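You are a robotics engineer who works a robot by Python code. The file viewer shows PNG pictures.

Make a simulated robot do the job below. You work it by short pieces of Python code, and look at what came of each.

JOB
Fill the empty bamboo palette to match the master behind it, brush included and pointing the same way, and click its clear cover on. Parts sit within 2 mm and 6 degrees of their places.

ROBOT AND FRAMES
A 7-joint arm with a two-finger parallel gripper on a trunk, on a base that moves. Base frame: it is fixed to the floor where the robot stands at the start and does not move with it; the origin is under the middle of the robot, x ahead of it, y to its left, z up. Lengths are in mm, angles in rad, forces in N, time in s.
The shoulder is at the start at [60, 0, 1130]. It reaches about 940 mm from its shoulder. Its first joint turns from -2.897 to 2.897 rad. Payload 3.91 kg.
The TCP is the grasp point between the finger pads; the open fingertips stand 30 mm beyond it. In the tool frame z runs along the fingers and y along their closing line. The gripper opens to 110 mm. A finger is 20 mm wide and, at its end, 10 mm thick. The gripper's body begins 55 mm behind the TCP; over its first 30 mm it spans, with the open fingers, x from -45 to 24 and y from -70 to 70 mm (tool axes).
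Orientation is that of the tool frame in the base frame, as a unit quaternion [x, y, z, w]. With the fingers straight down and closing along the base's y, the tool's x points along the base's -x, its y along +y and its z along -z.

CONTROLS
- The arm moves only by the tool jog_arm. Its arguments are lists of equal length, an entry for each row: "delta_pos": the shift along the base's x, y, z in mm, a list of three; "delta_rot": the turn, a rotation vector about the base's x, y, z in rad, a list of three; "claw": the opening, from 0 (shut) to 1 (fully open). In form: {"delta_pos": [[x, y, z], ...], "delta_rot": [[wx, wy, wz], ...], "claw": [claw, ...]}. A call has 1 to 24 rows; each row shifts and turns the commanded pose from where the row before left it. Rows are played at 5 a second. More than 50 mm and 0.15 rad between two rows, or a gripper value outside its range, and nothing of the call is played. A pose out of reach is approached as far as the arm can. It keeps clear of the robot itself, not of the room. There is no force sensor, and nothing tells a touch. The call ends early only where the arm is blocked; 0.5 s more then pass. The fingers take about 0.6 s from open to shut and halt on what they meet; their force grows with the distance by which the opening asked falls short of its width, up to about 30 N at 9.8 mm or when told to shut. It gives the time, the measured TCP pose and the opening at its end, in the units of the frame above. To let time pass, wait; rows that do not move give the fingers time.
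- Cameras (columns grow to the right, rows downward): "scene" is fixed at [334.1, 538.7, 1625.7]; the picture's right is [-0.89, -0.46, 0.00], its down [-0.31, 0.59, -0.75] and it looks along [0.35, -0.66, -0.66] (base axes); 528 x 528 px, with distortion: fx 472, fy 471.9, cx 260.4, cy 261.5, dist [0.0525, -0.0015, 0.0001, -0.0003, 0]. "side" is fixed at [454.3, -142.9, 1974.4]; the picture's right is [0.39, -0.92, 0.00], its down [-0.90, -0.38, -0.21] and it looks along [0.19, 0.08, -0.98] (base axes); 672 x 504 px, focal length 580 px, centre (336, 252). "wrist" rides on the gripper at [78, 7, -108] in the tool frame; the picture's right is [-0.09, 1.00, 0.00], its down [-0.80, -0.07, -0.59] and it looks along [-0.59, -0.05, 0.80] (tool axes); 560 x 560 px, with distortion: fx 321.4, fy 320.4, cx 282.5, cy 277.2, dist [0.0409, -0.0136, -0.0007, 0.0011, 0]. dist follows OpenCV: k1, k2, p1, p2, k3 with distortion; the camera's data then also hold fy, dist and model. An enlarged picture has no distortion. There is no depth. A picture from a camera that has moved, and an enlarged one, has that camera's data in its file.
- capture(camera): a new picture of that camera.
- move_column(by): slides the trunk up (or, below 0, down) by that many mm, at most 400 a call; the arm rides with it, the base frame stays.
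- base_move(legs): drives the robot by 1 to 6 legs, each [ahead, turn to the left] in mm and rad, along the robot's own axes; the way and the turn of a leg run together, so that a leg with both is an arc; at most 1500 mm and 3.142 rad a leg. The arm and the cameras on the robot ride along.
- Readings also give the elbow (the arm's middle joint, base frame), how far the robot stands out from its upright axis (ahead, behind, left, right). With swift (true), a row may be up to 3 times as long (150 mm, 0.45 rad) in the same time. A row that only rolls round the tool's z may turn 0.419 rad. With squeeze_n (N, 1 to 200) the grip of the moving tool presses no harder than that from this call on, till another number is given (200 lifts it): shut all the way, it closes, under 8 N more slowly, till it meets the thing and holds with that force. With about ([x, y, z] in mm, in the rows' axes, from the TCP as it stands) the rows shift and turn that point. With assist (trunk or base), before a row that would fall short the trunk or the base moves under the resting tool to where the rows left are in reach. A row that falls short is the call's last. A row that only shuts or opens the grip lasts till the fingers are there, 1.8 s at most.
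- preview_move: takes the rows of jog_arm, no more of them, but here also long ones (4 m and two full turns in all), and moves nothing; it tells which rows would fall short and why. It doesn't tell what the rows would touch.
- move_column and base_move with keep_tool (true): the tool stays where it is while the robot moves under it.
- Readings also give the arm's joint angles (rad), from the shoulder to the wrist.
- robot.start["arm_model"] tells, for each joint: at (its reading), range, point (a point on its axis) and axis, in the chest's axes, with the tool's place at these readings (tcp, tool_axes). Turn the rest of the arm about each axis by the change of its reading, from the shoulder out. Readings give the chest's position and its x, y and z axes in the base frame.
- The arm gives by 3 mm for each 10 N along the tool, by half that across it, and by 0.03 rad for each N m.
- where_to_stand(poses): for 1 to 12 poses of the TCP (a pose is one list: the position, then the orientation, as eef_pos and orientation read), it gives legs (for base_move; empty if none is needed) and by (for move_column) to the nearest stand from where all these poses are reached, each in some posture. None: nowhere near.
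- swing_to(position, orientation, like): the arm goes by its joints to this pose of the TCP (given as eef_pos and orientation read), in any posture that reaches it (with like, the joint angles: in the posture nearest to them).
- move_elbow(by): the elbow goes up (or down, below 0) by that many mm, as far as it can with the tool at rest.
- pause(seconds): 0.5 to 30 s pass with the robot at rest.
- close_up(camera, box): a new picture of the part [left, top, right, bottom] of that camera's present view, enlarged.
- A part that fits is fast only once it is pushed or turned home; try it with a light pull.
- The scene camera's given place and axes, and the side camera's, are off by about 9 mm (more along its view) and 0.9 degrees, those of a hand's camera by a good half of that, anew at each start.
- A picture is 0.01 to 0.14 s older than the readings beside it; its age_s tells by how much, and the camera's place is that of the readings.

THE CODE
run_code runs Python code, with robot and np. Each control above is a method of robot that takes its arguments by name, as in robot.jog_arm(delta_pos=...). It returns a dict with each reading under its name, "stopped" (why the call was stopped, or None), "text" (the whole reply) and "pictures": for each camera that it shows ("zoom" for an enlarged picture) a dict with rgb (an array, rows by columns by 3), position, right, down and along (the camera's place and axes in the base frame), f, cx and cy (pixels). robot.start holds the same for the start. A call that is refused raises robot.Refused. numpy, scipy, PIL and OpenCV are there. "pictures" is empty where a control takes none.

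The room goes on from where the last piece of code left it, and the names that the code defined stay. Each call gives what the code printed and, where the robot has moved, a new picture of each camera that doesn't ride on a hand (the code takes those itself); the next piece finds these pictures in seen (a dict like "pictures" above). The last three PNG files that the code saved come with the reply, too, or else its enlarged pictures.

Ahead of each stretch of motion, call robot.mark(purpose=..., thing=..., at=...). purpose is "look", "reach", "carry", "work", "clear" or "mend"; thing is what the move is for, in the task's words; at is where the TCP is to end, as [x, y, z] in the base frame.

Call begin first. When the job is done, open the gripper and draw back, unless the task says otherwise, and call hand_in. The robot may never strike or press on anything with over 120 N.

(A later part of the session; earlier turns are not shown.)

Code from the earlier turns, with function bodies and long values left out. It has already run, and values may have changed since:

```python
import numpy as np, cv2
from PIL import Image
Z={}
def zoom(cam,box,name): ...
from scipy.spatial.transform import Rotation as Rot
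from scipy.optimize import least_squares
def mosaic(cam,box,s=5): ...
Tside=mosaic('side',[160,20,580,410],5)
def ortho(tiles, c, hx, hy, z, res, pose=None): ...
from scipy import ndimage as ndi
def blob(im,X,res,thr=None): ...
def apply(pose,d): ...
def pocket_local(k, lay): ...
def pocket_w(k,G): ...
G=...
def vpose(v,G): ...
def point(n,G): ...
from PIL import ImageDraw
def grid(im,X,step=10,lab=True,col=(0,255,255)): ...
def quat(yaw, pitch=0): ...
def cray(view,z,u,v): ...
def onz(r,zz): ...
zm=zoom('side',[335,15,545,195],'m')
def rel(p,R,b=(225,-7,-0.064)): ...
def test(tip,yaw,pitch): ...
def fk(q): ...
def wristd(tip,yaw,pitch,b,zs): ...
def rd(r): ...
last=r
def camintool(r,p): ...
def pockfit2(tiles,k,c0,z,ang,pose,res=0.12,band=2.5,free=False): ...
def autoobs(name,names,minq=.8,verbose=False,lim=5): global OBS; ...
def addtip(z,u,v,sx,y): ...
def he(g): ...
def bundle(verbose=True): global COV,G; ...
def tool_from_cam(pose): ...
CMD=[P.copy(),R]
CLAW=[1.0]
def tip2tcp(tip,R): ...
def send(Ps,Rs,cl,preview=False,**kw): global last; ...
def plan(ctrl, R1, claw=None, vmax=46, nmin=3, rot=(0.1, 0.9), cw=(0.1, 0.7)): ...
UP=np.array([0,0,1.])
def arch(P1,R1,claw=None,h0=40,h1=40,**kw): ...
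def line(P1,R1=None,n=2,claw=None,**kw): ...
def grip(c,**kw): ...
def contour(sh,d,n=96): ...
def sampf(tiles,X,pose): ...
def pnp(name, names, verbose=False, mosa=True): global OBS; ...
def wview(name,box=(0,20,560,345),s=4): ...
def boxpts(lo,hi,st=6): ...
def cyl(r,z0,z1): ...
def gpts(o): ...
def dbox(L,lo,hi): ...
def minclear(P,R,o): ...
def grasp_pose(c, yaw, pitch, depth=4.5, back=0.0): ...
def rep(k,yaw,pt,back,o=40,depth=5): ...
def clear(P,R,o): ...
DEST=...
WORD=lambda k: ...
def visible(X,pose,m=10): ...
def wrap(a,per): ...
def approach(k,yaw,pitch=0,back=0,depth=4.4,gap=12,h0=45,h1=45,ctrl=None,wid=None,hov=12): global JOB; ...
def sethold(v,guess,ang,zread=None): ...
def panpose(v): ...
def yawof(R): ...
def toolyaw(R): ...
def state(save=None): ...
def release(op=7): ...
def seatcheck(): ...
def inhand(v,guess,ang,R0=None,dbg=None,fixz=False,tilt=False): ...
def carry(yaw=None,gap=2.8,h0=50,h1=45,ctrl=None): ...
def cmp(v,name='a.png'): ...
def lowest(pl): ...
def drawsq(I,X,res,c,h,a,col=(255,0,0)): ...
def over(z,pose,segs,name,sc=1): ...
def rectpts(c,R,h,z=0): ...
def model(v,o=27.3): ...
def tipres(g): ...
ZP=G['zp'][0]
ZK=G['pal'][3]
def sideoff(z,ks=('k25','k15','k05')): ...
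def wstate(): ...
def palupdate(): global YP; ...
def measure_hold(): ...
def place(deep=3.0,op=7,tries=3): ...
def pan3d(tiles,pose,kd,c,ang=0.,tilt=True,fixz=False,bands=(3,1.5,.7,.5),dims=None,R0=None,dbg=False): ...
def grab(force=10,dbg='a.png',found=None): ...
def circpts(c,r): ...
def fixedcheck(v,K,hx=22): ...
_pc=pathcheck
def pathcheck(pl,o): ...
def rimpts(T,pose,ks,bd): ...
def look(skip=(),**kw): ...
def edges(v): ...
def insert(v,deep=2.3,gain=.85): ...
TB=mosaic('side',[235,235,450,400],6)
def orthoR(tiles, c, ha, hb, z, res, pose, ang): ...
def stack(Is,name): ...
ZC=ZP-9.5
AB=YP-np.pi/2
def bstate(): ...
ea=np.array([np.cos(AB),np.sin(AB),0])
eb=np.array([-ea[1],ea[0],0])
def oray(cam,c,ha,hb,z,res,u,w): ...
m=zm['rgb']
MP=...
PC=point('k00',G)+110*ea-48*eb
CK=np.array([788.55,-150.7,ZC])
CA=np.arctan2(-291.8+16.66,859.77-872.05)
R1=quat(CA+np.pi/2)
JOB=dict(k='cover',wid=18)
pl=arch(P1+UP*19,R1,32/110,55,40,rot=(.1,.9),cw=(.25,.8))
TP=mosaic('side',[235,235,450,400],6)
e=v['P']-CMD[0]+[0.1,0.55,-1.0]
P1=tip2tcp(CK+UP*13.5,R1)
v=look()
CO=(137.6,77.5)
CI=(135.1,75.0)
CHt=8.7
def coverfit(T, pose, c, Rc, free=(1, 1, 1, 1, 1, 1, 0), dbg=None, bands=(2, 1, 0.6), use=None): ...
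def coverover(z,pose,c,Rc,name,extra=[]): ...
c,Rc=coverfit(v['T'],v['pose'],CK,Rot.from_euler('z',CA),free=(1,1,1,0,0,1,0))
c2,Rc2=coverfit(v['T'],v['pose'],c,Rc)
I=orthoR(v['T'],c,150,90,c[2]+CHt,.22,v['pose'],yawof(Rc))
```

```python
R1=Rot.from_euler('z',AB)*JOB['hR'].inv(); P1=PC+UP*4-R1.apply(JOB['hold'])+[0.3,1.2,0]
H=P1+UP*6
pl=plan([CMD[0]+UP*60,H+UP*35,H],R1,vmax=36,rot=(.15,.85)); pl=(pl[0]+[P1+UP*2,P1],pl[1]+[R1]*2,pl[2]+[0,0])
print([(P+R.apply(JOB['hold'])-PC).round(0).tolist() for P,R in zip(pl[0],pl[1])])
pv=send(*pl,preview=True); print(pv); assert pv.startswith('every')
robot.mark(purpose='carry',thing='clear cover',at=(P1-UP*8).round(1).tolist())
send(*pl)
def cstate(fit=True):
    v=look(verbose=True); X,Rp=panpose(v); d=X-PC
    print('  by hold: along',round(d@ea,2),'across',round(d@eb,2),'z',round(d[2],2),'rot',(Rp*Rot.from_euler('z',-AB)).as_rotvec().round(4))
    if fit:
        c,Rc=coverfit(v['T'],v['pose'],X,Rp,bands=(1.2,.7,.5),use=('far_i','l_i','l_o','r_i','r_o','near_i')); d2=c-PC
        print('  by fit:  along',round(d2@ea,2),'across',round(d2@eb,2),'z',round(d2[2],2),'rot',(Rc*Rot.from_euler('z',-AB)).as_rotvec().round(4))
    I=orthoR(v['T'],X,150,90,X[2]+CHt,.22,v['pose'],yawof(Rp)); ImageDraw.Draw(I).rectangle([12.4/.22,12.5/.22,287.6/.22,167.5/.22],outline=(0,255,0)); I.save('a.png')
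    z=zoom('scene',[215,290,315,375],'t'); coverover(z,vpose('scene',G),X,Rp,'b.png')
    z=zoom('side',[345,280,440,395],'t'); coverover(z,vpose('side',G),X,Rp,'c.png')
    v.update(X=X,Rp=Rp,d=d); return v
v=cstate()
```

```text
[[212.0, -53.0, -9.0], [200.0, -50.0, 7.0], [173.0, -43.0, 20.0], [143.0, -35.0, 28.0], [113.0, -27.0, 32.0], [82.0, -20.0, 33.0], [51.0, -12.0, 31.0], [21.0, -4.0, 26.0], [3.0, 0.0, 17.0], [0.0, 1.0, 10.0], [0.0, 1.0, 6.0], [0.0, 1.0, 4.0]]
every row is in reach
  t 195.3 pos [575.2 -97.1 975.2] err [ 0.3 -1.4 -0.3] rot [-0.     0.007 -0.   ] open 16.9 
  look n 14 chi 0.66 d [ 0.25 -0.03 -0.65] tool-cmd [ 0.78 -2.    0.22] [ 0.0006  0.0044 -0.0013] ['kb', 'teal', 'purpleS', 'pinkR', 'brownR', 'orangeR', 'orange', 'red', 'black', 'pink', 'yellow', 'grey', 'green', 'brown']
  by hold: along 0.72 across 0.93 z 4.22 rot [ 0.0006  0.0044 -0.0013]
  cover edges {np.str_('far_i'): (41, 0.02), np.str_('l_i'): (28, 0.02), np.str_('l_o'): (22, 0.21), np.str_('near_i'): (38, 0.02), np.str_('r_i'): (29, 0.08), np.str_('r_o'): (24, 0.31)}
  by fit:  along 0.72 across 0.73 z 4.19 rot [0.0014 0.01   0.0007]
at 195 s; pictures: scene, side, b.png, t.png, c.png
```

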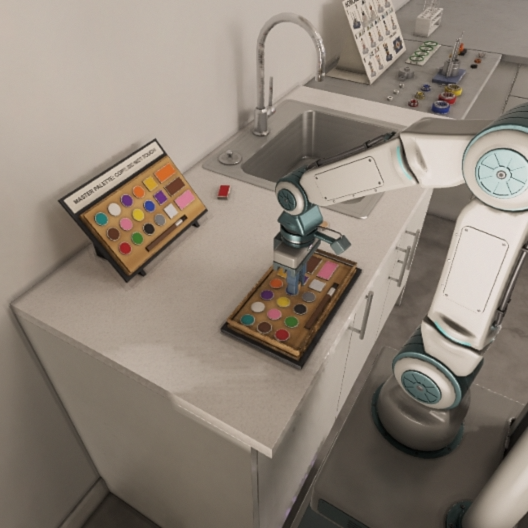

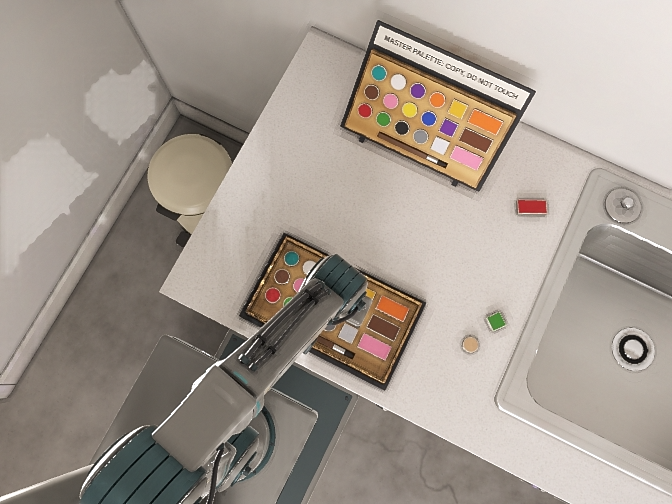

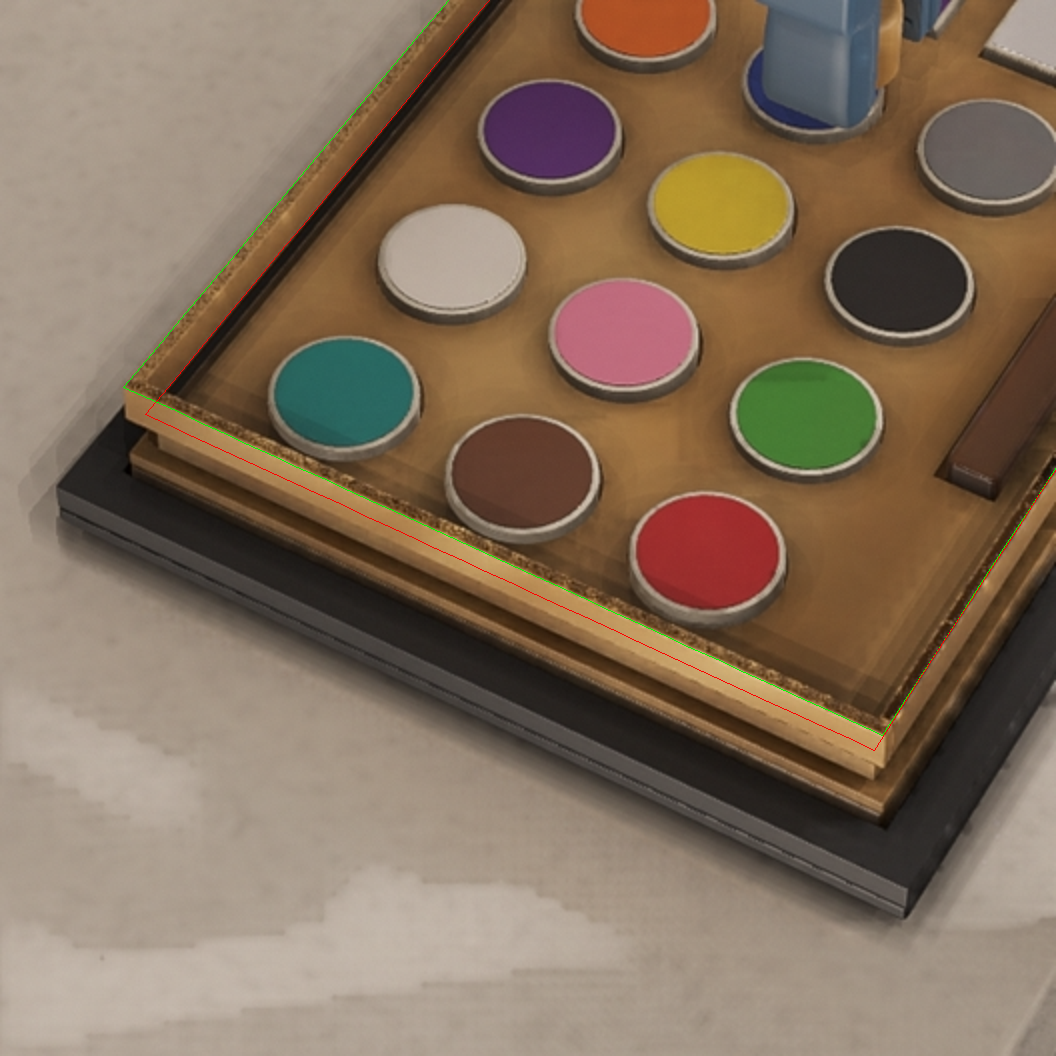

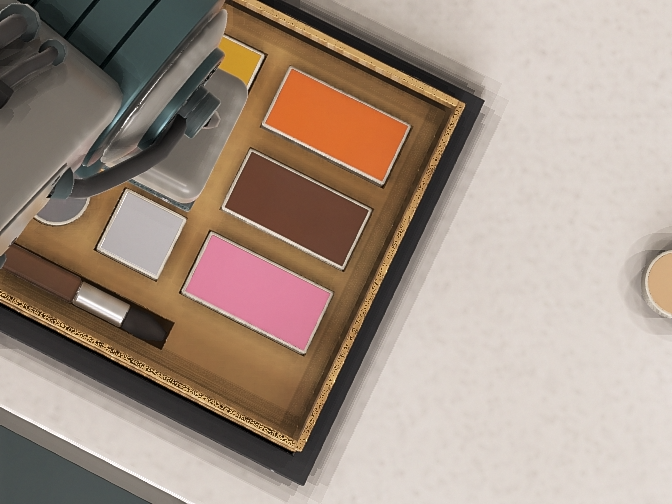

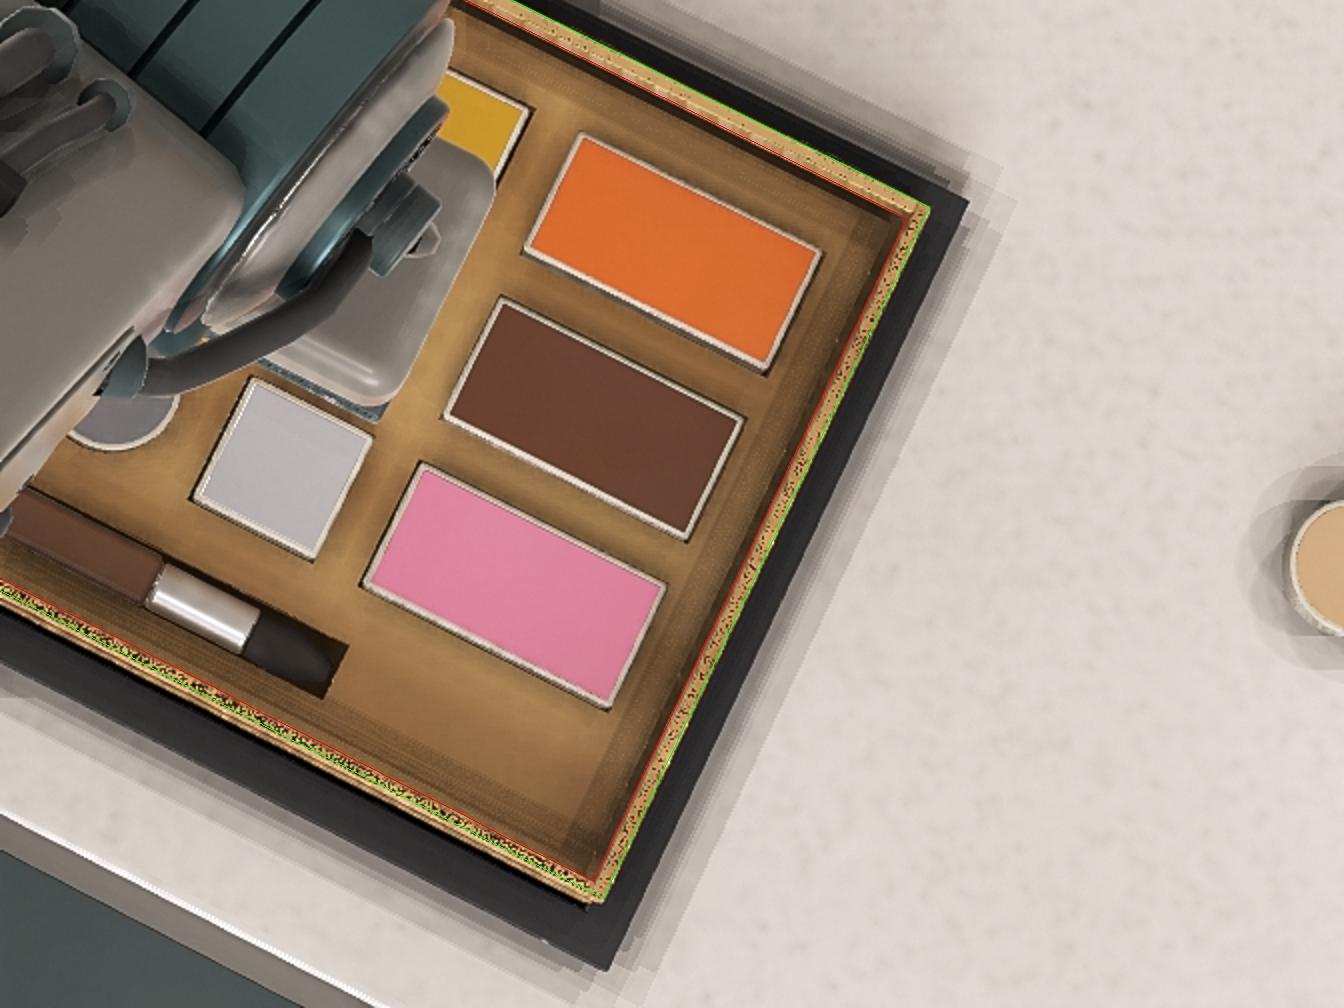

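```python
R1=Rot.from_rotvec([-0.0007,-0.005,0.0005])*CMD[1]
P1=CMD[0]+CMD[1].apply(JOB['hold'])-R1.apply(JOB['hold'])-0.65*ea-0.85*eb; g=4.2
send([P1-UP*(g-2),P1-UP*(g-.3),P1-UP*(g+2),P1-UP*(g+4.3)],[R1]*4,[0]*4)
v=cstate()
```

```text
t 196.4 pos [574.6 -96.7 966.3] err [ 0.7 -1.7 -0.7] rot [ 0.     0.004 -0.001] open 16.9 
  look n 14 chi 0.87 d [ 0.18 -0.42  0.05] tool-cmd [ 0.39 -1.93  1.86] [ 0.0017  0.0024 -0.0012] ['kb', 'teal', 'purpleS', 'pinkR', 'brownR', 'orangeR', 'orange', 'red', 'black', 'pink', 'yellow', 'grey', 'green', 'brown']
  by hold: along -0.03 across -0.22 z -2.64 rot [ 0.001  -0.0026 -0.0007]
  cover edges {np.str_('far_i'): (28, -0.07), np.str_('l_i'): (27, 0.05), np.str_('l_o'): (21, 0.22), np.str_('near_i'): (40, -0.01), np.str_('r_i'): (28, -0.28), np.str_('r_o'): (25, -0.03)}
  by fit:  along 0.95 across -0.44 z -1.97 rot [ 0.0121 -0.0027  0.0001]
at 196 s; pictures: scene, side, b.png, t.png, c.png
```

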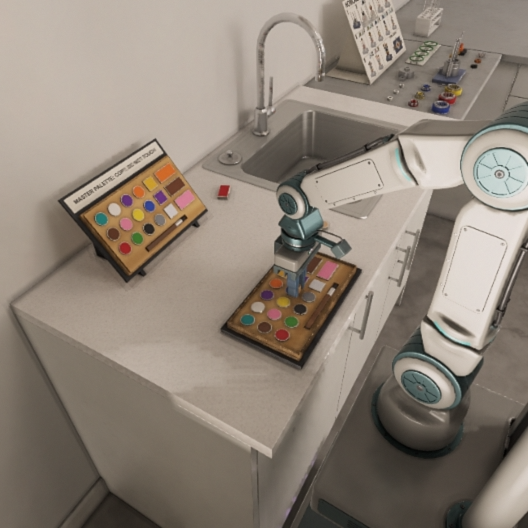

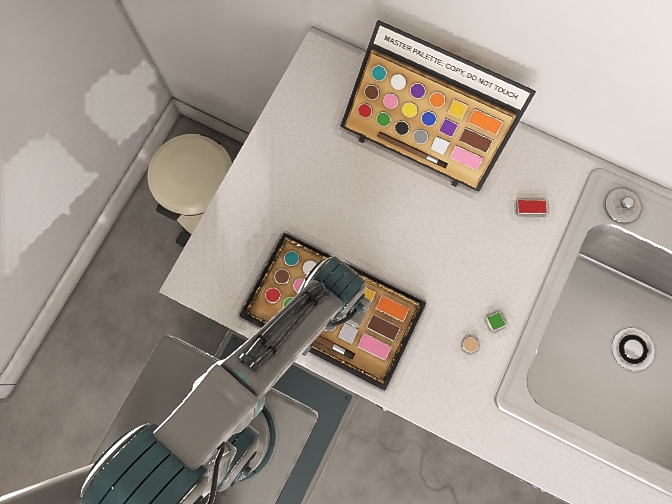

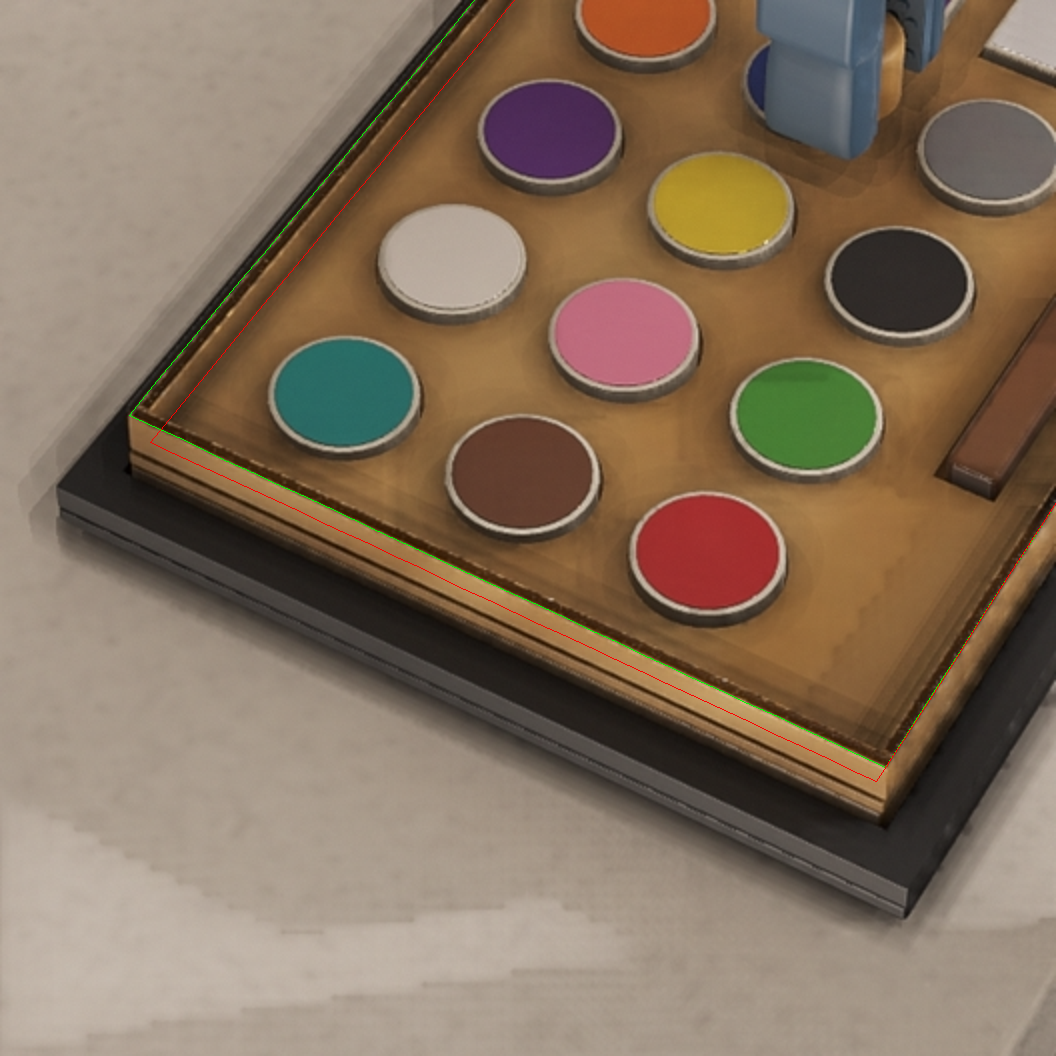

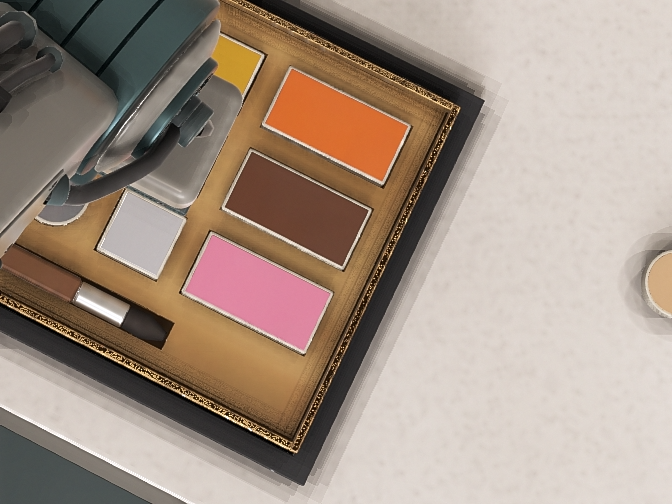

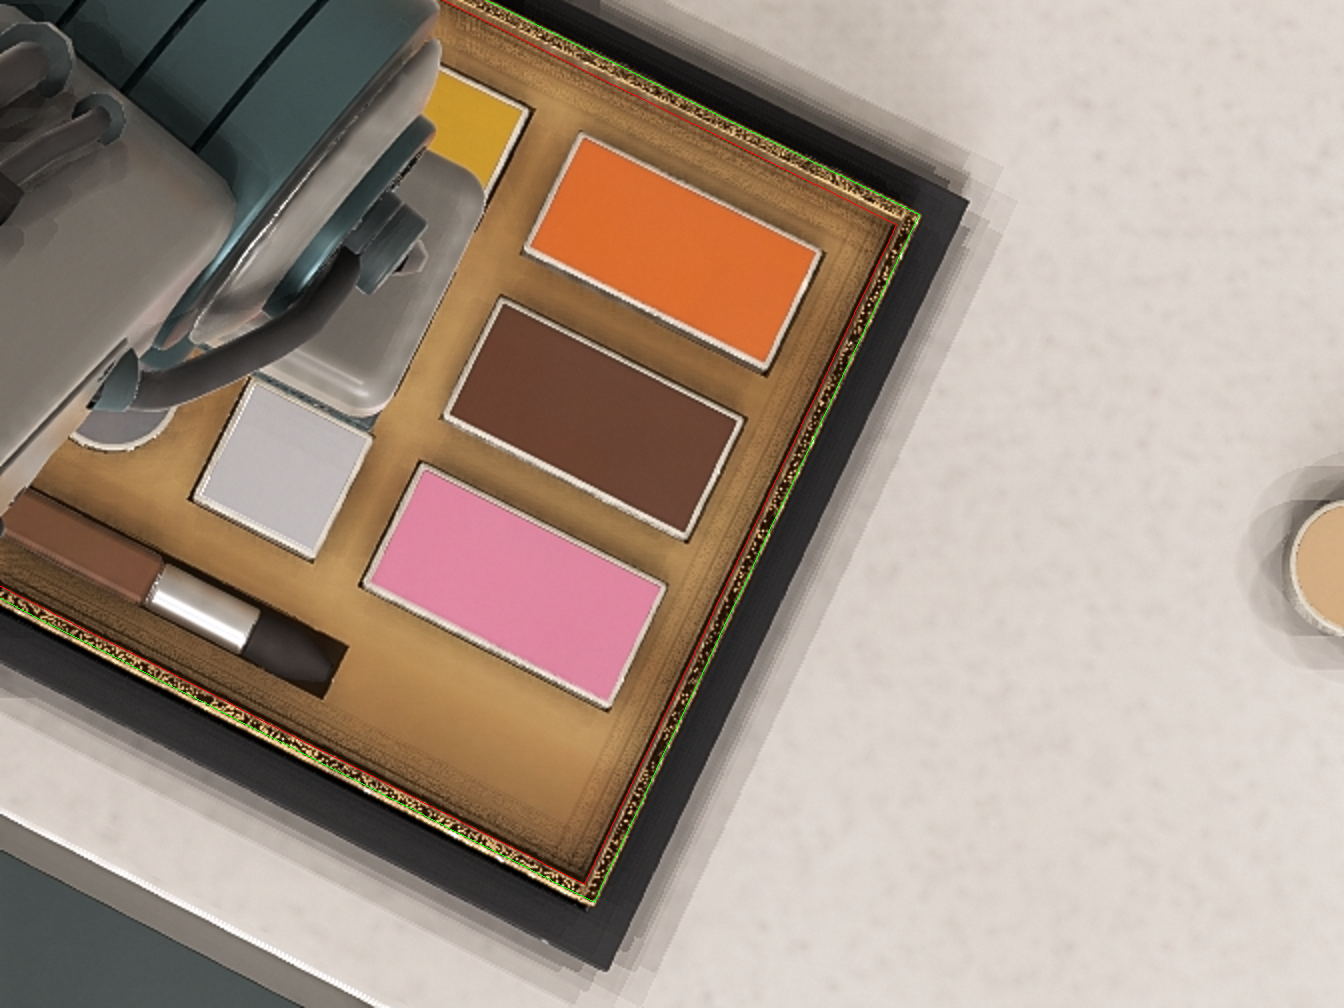

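```python
print(CMD[0], CMD[1].as_quat(), CLAW)
print(PC, ZK, JOB['hold'])
cstate()
```

```text
[573.92337814 -94.97715476 966.95376862] [0.03065395 0.99952793 0.0008626  0.00187296] [0.0]
[574.59202644 -96.83838054 928.21839794] 928.2183979403319 [ 0.00230579 -0.03022222 43.23567427]
  look n 14 chi 0.87 d [ 0.18 -0.41  0.05] tool-cmd [ 0.4  -1.93  1.86] [ 0.0017  0.0024 -0.0012] ['kb', 'teal', 'purpleS', 'pinkR', 'brownR', 'orangeR', 'orange', 'red', 'black', 'pink', 'yellow', 'grey', 'green', 'brown']
  by hold: along -0.03 across -0.22 z -2.64 rot [ 0.001  -0.0026 -0.0007]
  cover edges {np.str_('far_i'): (32, -0.09), np.str_('l_i'): (27, 0.08), np.str_('l_o'): (21, 0.19), np.str_('near_i'): (40, -0.01), np.str_('r_i'): (28, -0.3), np.str_('r_o'): (25, -0.06)}
  by fit:  along 0.72 across -0.42 z -2.01 rot [ 0.0103 -0.0039  0.0001]
at 196 s; pictures: b.png, t.png, c.png
```

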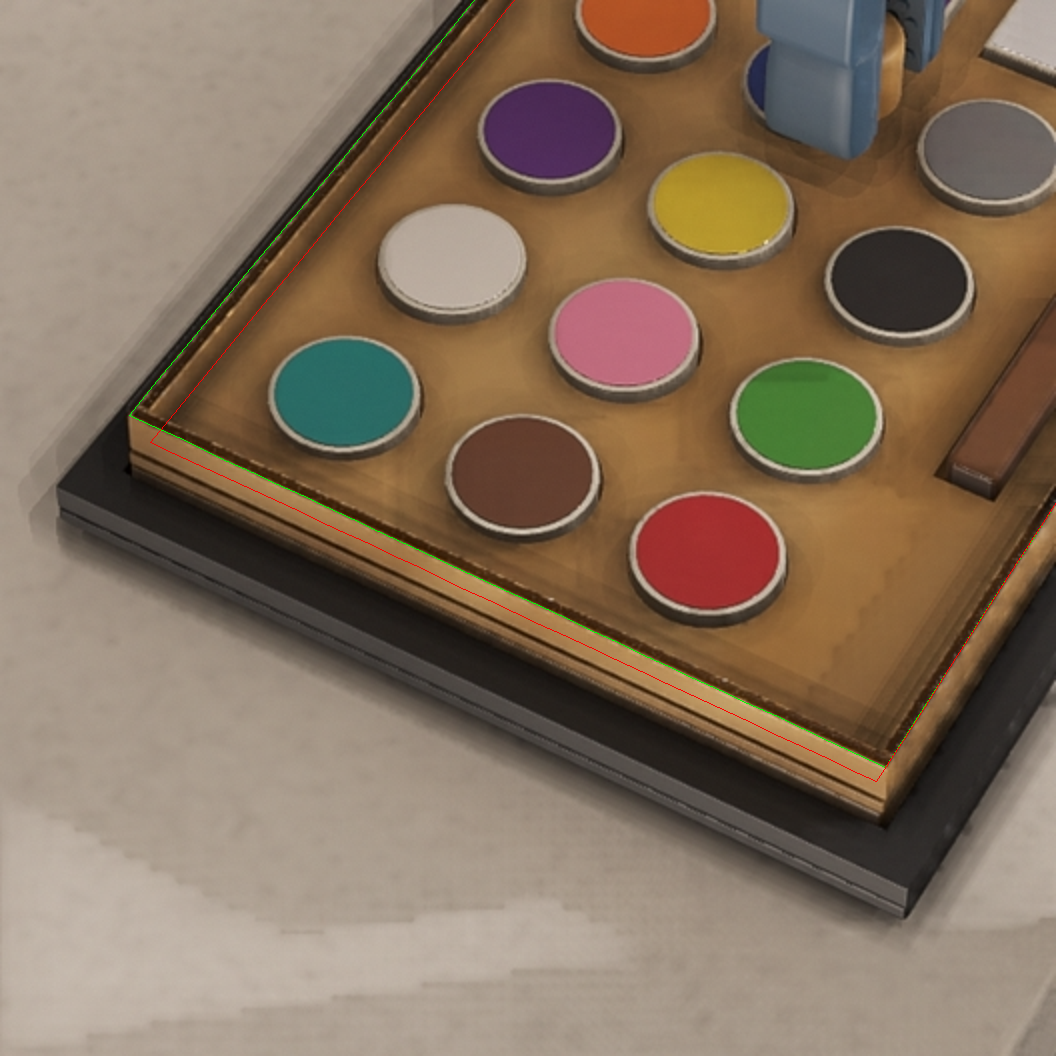

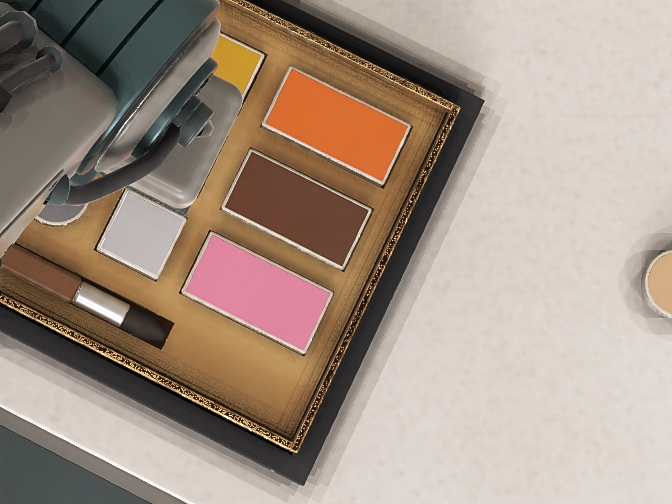

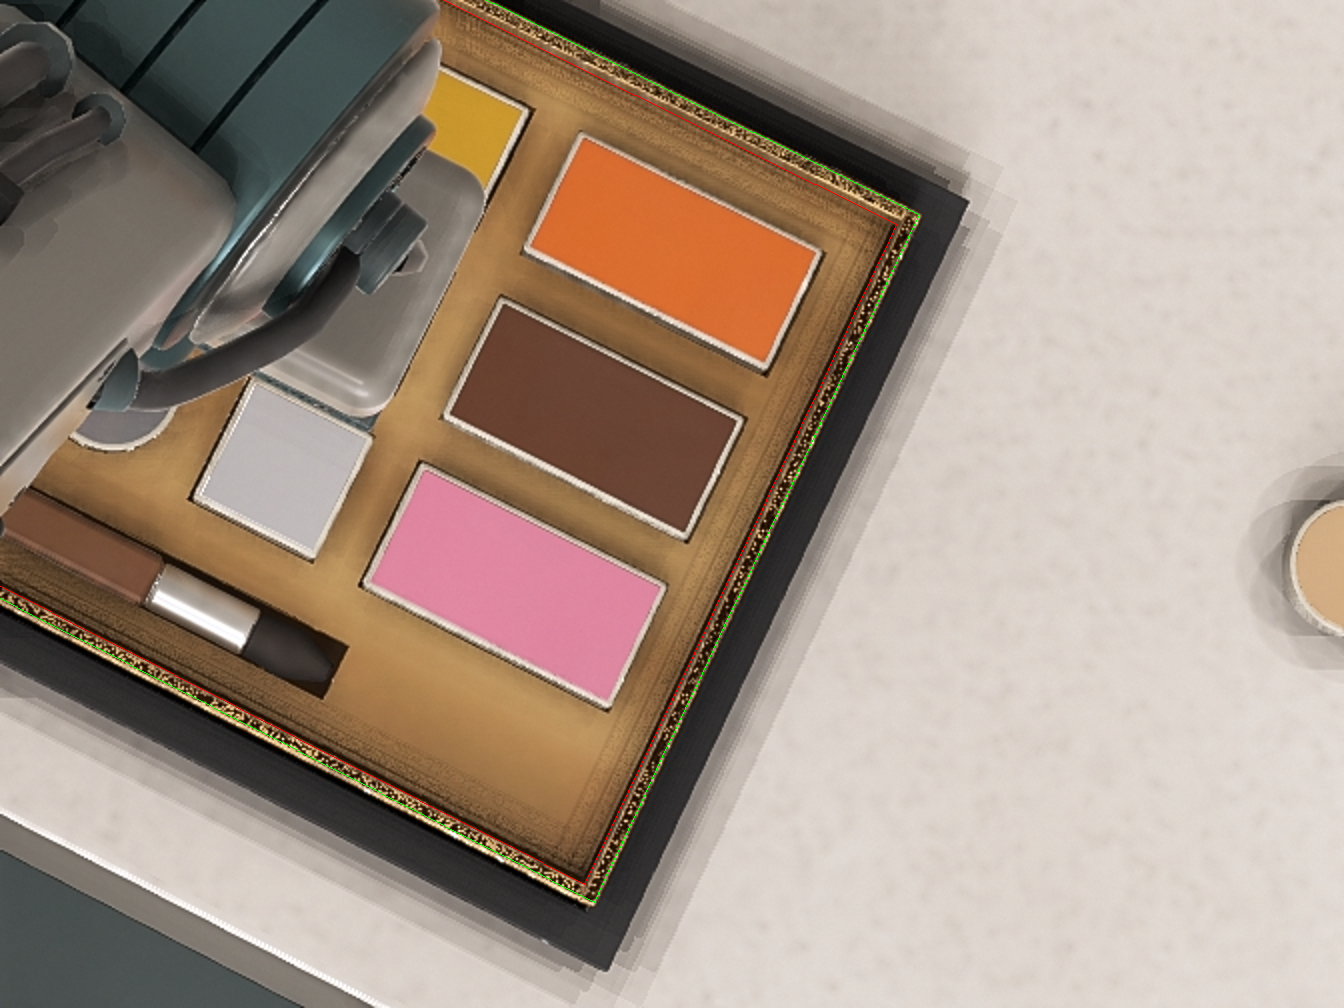

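```python
def gapview(name):
    out=[]
    for box in ([222,318,246,342],[288,352,312,376]):
        z=robot.close_up(camera='scene',box=box)['pictures']['zoom']; out.append(z['rgb'])
    im=np.concatenate(out,1); Image.fromarray(im).save(name+'.png'); return im
GAP={}
GAP['pre']=gapview('g0')
P_NEUT=CMD[0].copy(); print(rd(last)[0])
tgt=CMD[0]+np.array([0,0,-7.5])
robot.mark(purpose='work',thing='clear cover',at=(CMD[0]+np.array([0,0,-1.5])).tolist())
Ps,Rs,cl=line(tgt,n=4)
send(Ps+[tgt],Rs+[Rs[-1]],cl+[0],squeeze_n=30)
v=look(verbose=True); X,Rp=panpose(v); d=X-PC
print('  by hold: along',round(d@ea,2),'across',round(d@eb,2),'z',round(d[2],2),'rot',(Rp*Rot.from_euler('z',-AB)).as_rotvec().round(4))
GAP['p1']=gapview('g1')
Image.fromarray(np.concatenate([GAP['pre'],GAP['p1']],0)).save('g.png')
```

```text
[574.6 -96.7 966.3]
  t 197.5 pos [574.5 -98.3 966.5] err [ 0.6 -3.3  7. ] rot [ 0.    -0.004 -0.001] open 16.9 
  look n 14 chi 0.86 d [ 0.01 -0.11 -0.57] tool-cmd [ 0.69 -1.94  8.22] [-0.0001 -0.0047 -0.0015] ['kb', 'teal', 'purpleS', 'pinkR', 'brownR', 'orangeR', 'orange', 'red', 'black', 'pink', 'yellow', 'grey', 'green', 'brown']
  by hold: along 0.02 across 0.39 z -3.78 rot [-0.0008 -0.0097 -0.001 ]
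at 198 s; pictures: scene, side, g0.png, g1.png, g.png
```

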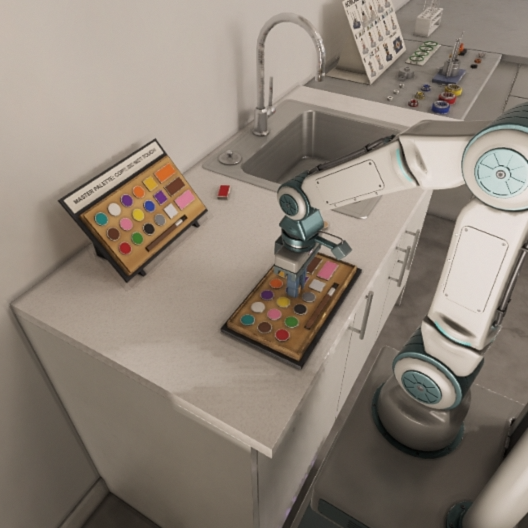

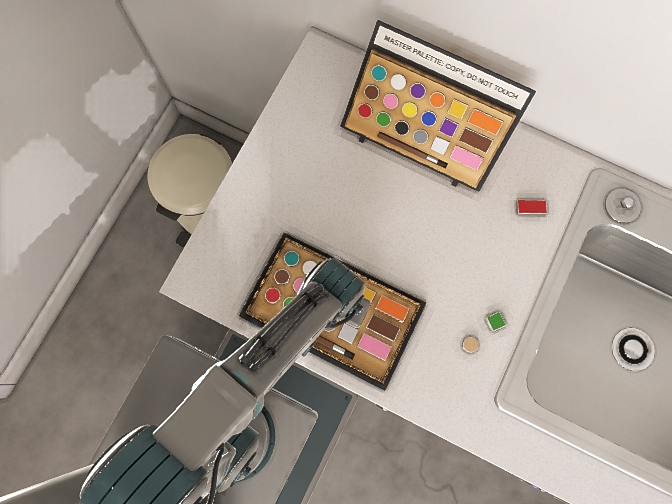

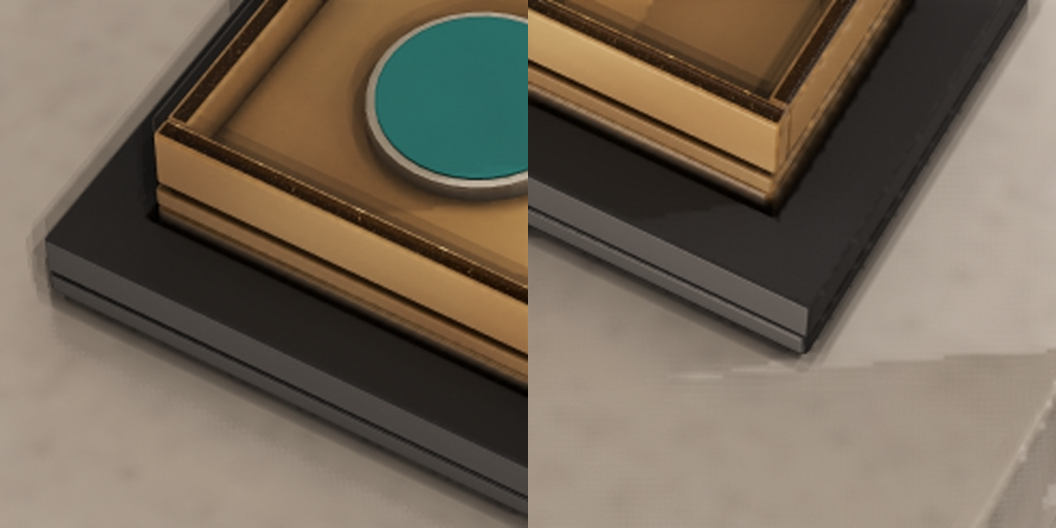

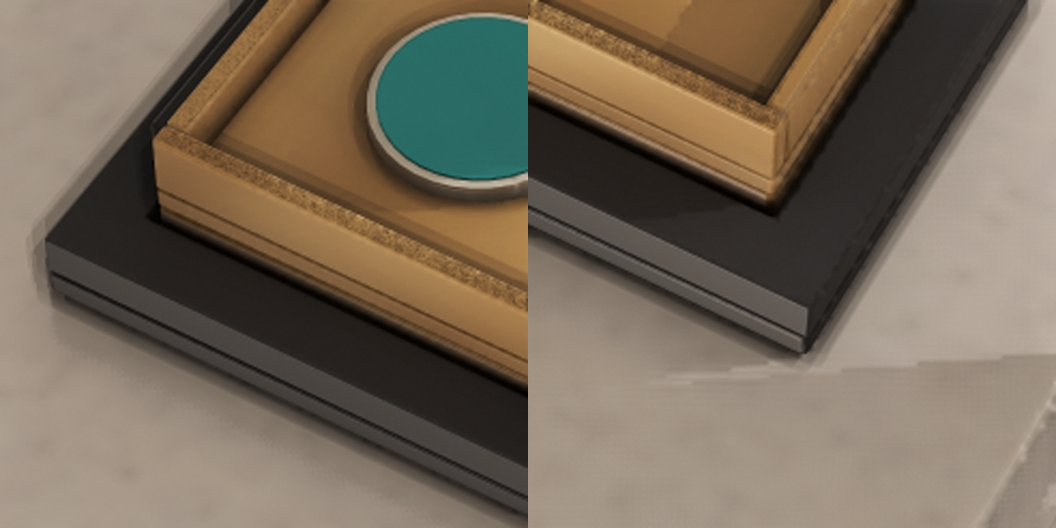

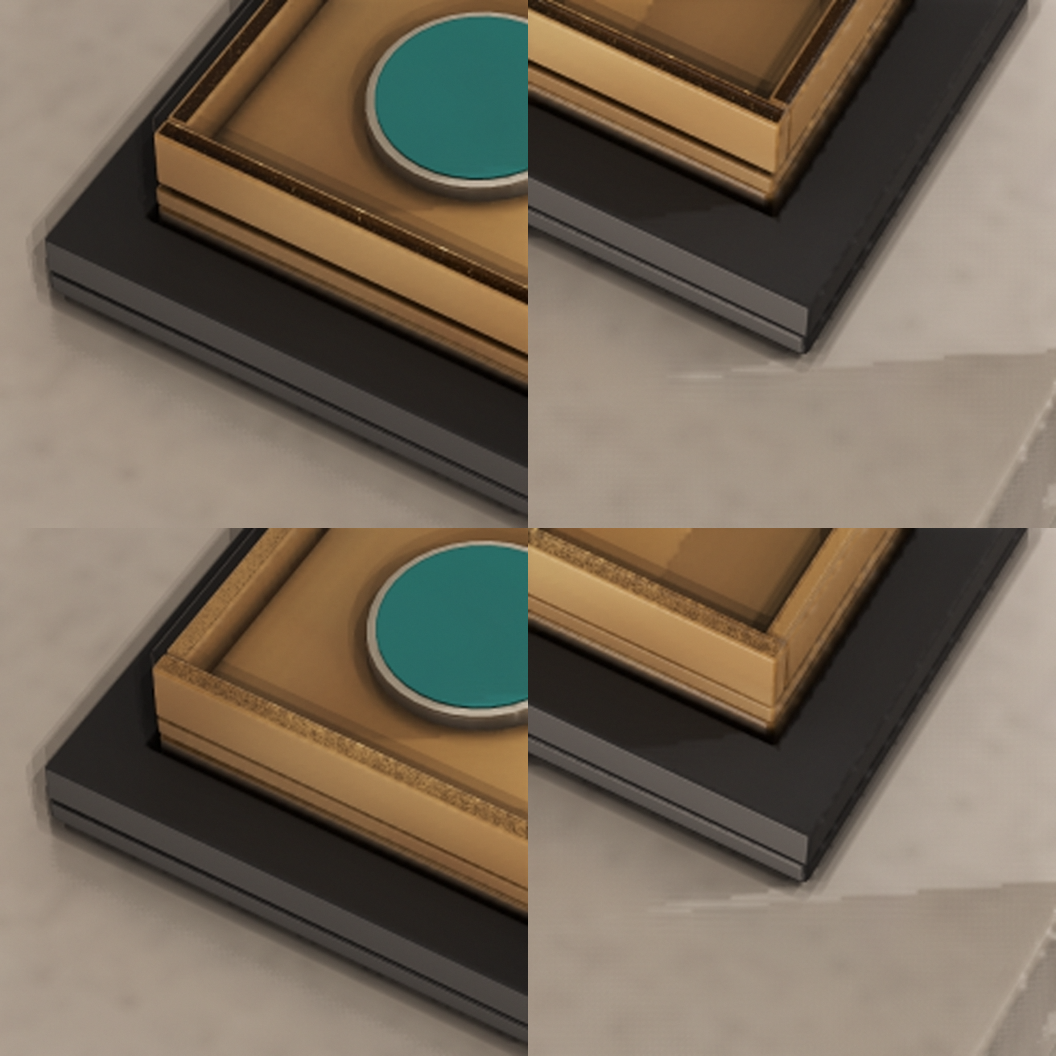

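```python
tgt=P_NEUT+np.array([0,0,3.0])
robot.mark(purpose='work',thing='clear cover',at=(P_NEUT+np.array([0,0,1.0])).tolist())
Ps,Rs,cl=line(tgt,n=4)
send(Ps,Rs,cl,squeeze_n=30)
v=look(verbose=True); X,Rp=panpose(v); d=X-PC
print('  by hold: along',round(d@ea,2),'across',round(d@eb,2),'z',round(d[2],2),'rot',(Rp*Rot.from_euler('z',-AB)).as_rotvec().round(4))
GAP['pull']=gapview('g2')
Image.fromarray(np.concatenate([GAP['p1'],GAP['pull']],0)).save('g.png')
```

```text
t 198.7 pos [575.2 -96.3 968.7] err [ 1.3 -1.3 -1.3] rot [ 0.     0.004 -0.003] open 16.9 
  look n 14 chi 0.86 d [ 1.56 -2.15 -0.38] tool-cmd [ 0.83 -1.97 -2.27] [ 0.0009  0.0001 -0.0015] ['kb', 'teal', 'purpleS', 'pinkR', 'brownR', 'orangeR', 'orange', 'red', 'black', 'pink', 'yellow', 'grey', 'green', 'brown']
  by hold: along 0.01 across 0.32 z -3.77 rot [ 0.0002 -0.0049 -0.001 ]
at 199 s; pictures: scene, side, g2.png, g.png
```

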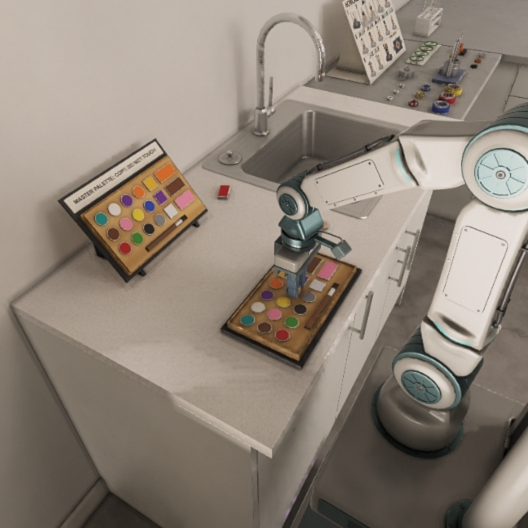

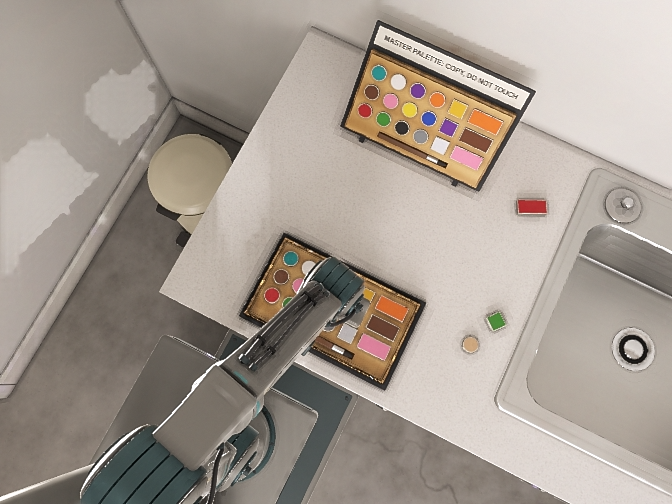

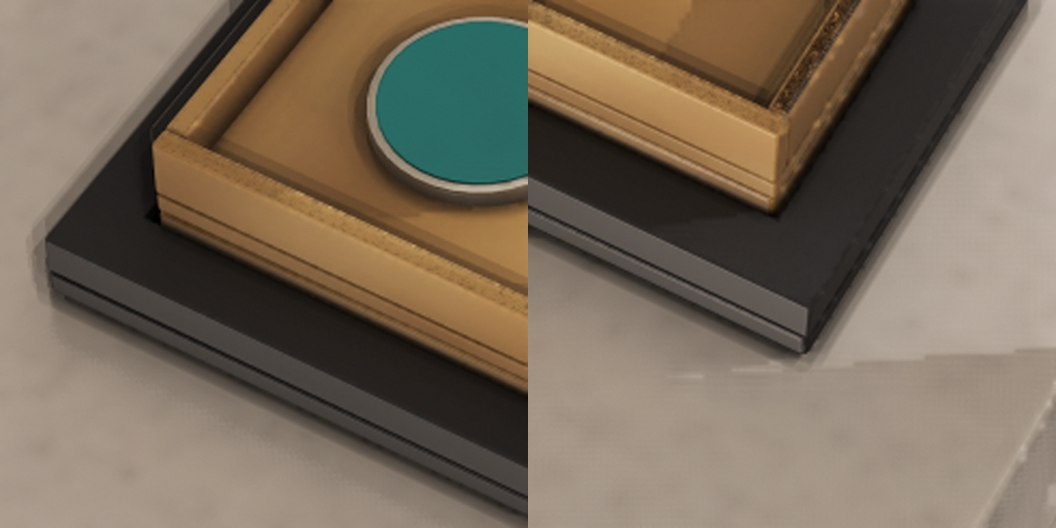

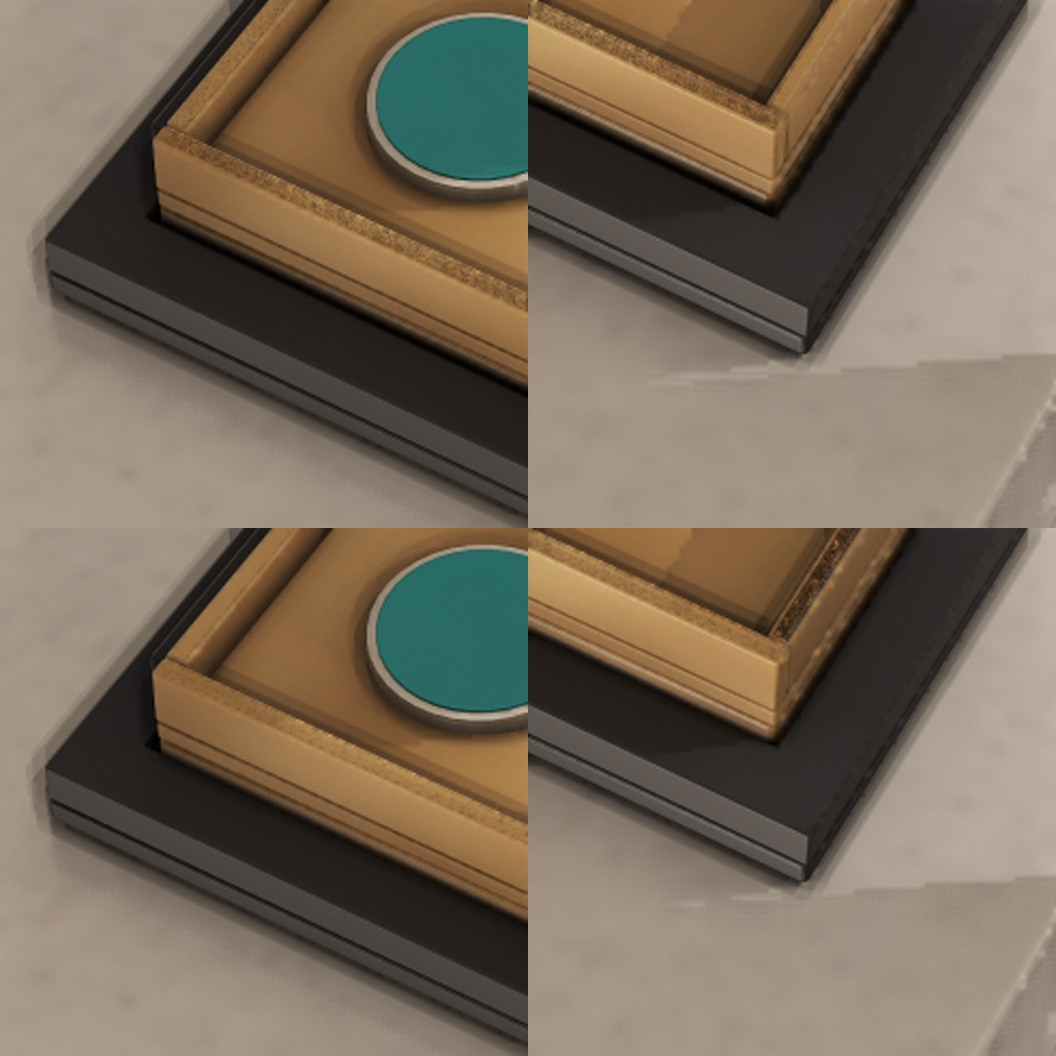

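```python
import cv2
zs0=Z['t']
zs1=robot.close_up(camera='side',box=[345,280,440,395])['pictures']['zoom']
def cen(rgb,seed,tol=28):
    a=cv2.GaussianBlur(rgb,(0,0),1).astype(float); c=a[seed[1]-3:seed[1]+4,seed[0]-3:seed[0]+4].reshape(-1,3).mean(0)
    m=(np.linalg.norm(a-c,axis=2)<tol).astype(np.uint8)
    n,l=cv2.connectedComponents(m); k=l[seed[1],seed[0]]; yy,xx=np.nonzero(l==k); return np.array([xx.mean(),yy.mean()]),len(xx)
for s in [(336,125),(297,208),(257,292)]:
    a,n0=cen(zs0['rgb'],s); b,n1=cen(zs1['rgb'],s); print(s,(b-a).round(2),n0,n1)
print('f',zs1['f'],'mm/px',1060/zs1['f'], zs1['right'],zs1['down'])
def shift(a,b,box):
    A=cv2.cvtColor(a[box[1]:box[3],box[0]:box[2]],cv2.COLOR_RGB2GRAY).astype(np.float32);B=cv2.cvtColor(b[box[1]:box[3],box[0]:box[2]],cv2.COLOR_RGB2GRAY).astype(np.float32)
    W=np.eye(2,3,dtype=np.float32); cc,W=cv2.findTransformECC(A,B,W,cv2.MOTION_TRANSLATION,(3,200,1e-6),None,5); return W[:,2].round(2),round(cc,3)
for k in ('p1','pull'):
    print(k,'teal',shift(GAP['pre'],GAP[k],(350,5,525,205)),'tray',shift(GAP['pre'],GAP[k],(20,220,150,340)))
zz=robot.close_up(camera='scene',box=[222,318,246,342])['pictures']['zoom']; print(zz['f'],zz['right'],zz['down'],zz['along'])
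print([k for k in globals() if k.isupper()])
```

```text
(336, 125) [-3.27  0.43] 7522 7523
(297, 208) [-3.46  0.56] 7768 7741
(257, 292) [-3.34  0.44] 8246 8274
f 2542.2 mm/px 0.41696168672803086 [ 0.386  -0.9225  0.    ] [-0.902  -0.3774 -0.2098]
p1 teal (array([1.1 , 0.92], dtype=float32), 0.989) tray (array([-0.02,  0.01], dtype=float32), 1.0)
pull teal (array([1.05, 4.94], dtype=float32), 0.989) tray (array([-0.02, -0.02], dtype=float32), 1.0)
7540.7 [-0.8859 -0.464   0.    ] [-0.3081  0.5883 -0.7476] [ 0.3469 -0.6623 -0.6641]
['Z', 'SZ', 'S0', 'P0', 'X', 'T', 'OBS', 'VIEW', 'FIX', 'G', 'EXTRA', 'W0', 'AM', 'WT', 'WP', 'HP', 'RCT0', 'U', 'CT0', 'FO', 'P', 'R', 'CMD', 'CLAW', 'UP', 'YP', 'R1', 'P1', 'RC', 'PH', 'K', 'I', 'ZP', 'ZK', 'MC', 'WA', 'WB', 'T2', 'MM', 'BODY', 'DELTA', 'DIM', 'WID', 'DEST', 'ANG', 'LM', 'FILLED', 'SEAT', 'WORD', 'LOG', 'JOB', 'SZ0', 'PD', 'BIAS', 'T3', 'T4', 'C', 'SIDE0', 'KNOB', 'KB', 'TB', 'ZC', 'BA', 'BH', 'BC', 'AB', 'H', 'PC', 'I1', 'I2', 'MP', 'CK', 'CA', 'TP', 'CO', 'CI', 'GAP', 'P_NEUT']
at 199 s; pictures: 2563_zoom.png, 2564_zoom.png
```

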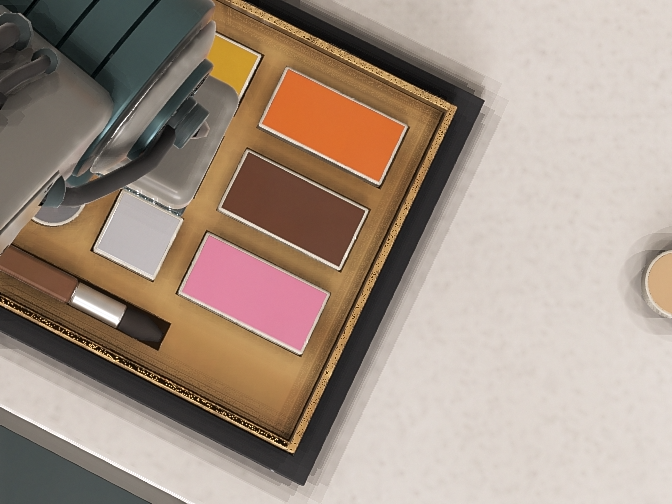

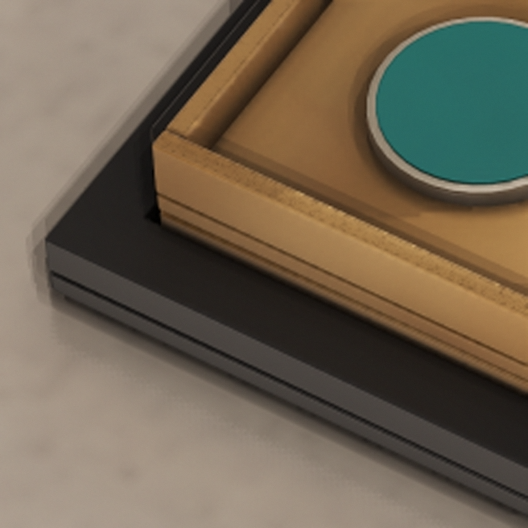

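```python
R0=CMD[1]
pd_=P_NEUT+np.array([0,0,-0.3])
top=pd_+np.array([-25,-10,170.])
# check the way out first (moves nothing)
t=np.array([.06,.2,.4,.62,.82,.95,1.0])
Pup=[pd_+np.array([(top-pd_)[0]*max(0,(x-.2)/.8)**1.3,(top-pd_)[1]*max(0,(x-.2)/.8)**1.3,(top-pd_)[2]*x]) for x in t]
print(send([pd_]+Pup,[R0]*8,[0]+[.4]*7,preview=True))
robot.mark(purpose='work',thing='clear cover',at=pd_.tolist())
send(*line(pd_,n=2),squeeze_n=30)
robot.mark(purpose='clear',thing='clear cover',at=top.tolist())
send([pd_]+Pup,[R0]*8,[.4,.4,.45,.6,.8,1,1,1],squeeze_n=200)
GAP['end']=gapview('g3')
z=zoom('scene',[215,245,370,375],'e1')
w=robot.capture(camera='wrist')['pictures']['wrist']; Image.fromarray(w['rgb']).resize((1120,1120),Image.LANCZOS).save('e2.png')
```

```text
every row is in reach
  t 199.2 pos [573.4 -96.3 965.3] err [-0.5 -1.3 -1.4] rot [-0.002  0.002 -0.003] open 16.9 
  t 201.4 pos [ 548.4 -108.7 1136.8] err [-0.5 -3.7  0.1] rot [ 0.     0.006 -0.003] open 110.1
at 201 s; pictures: scene, side, g3.png, e1.png, e2.png
```

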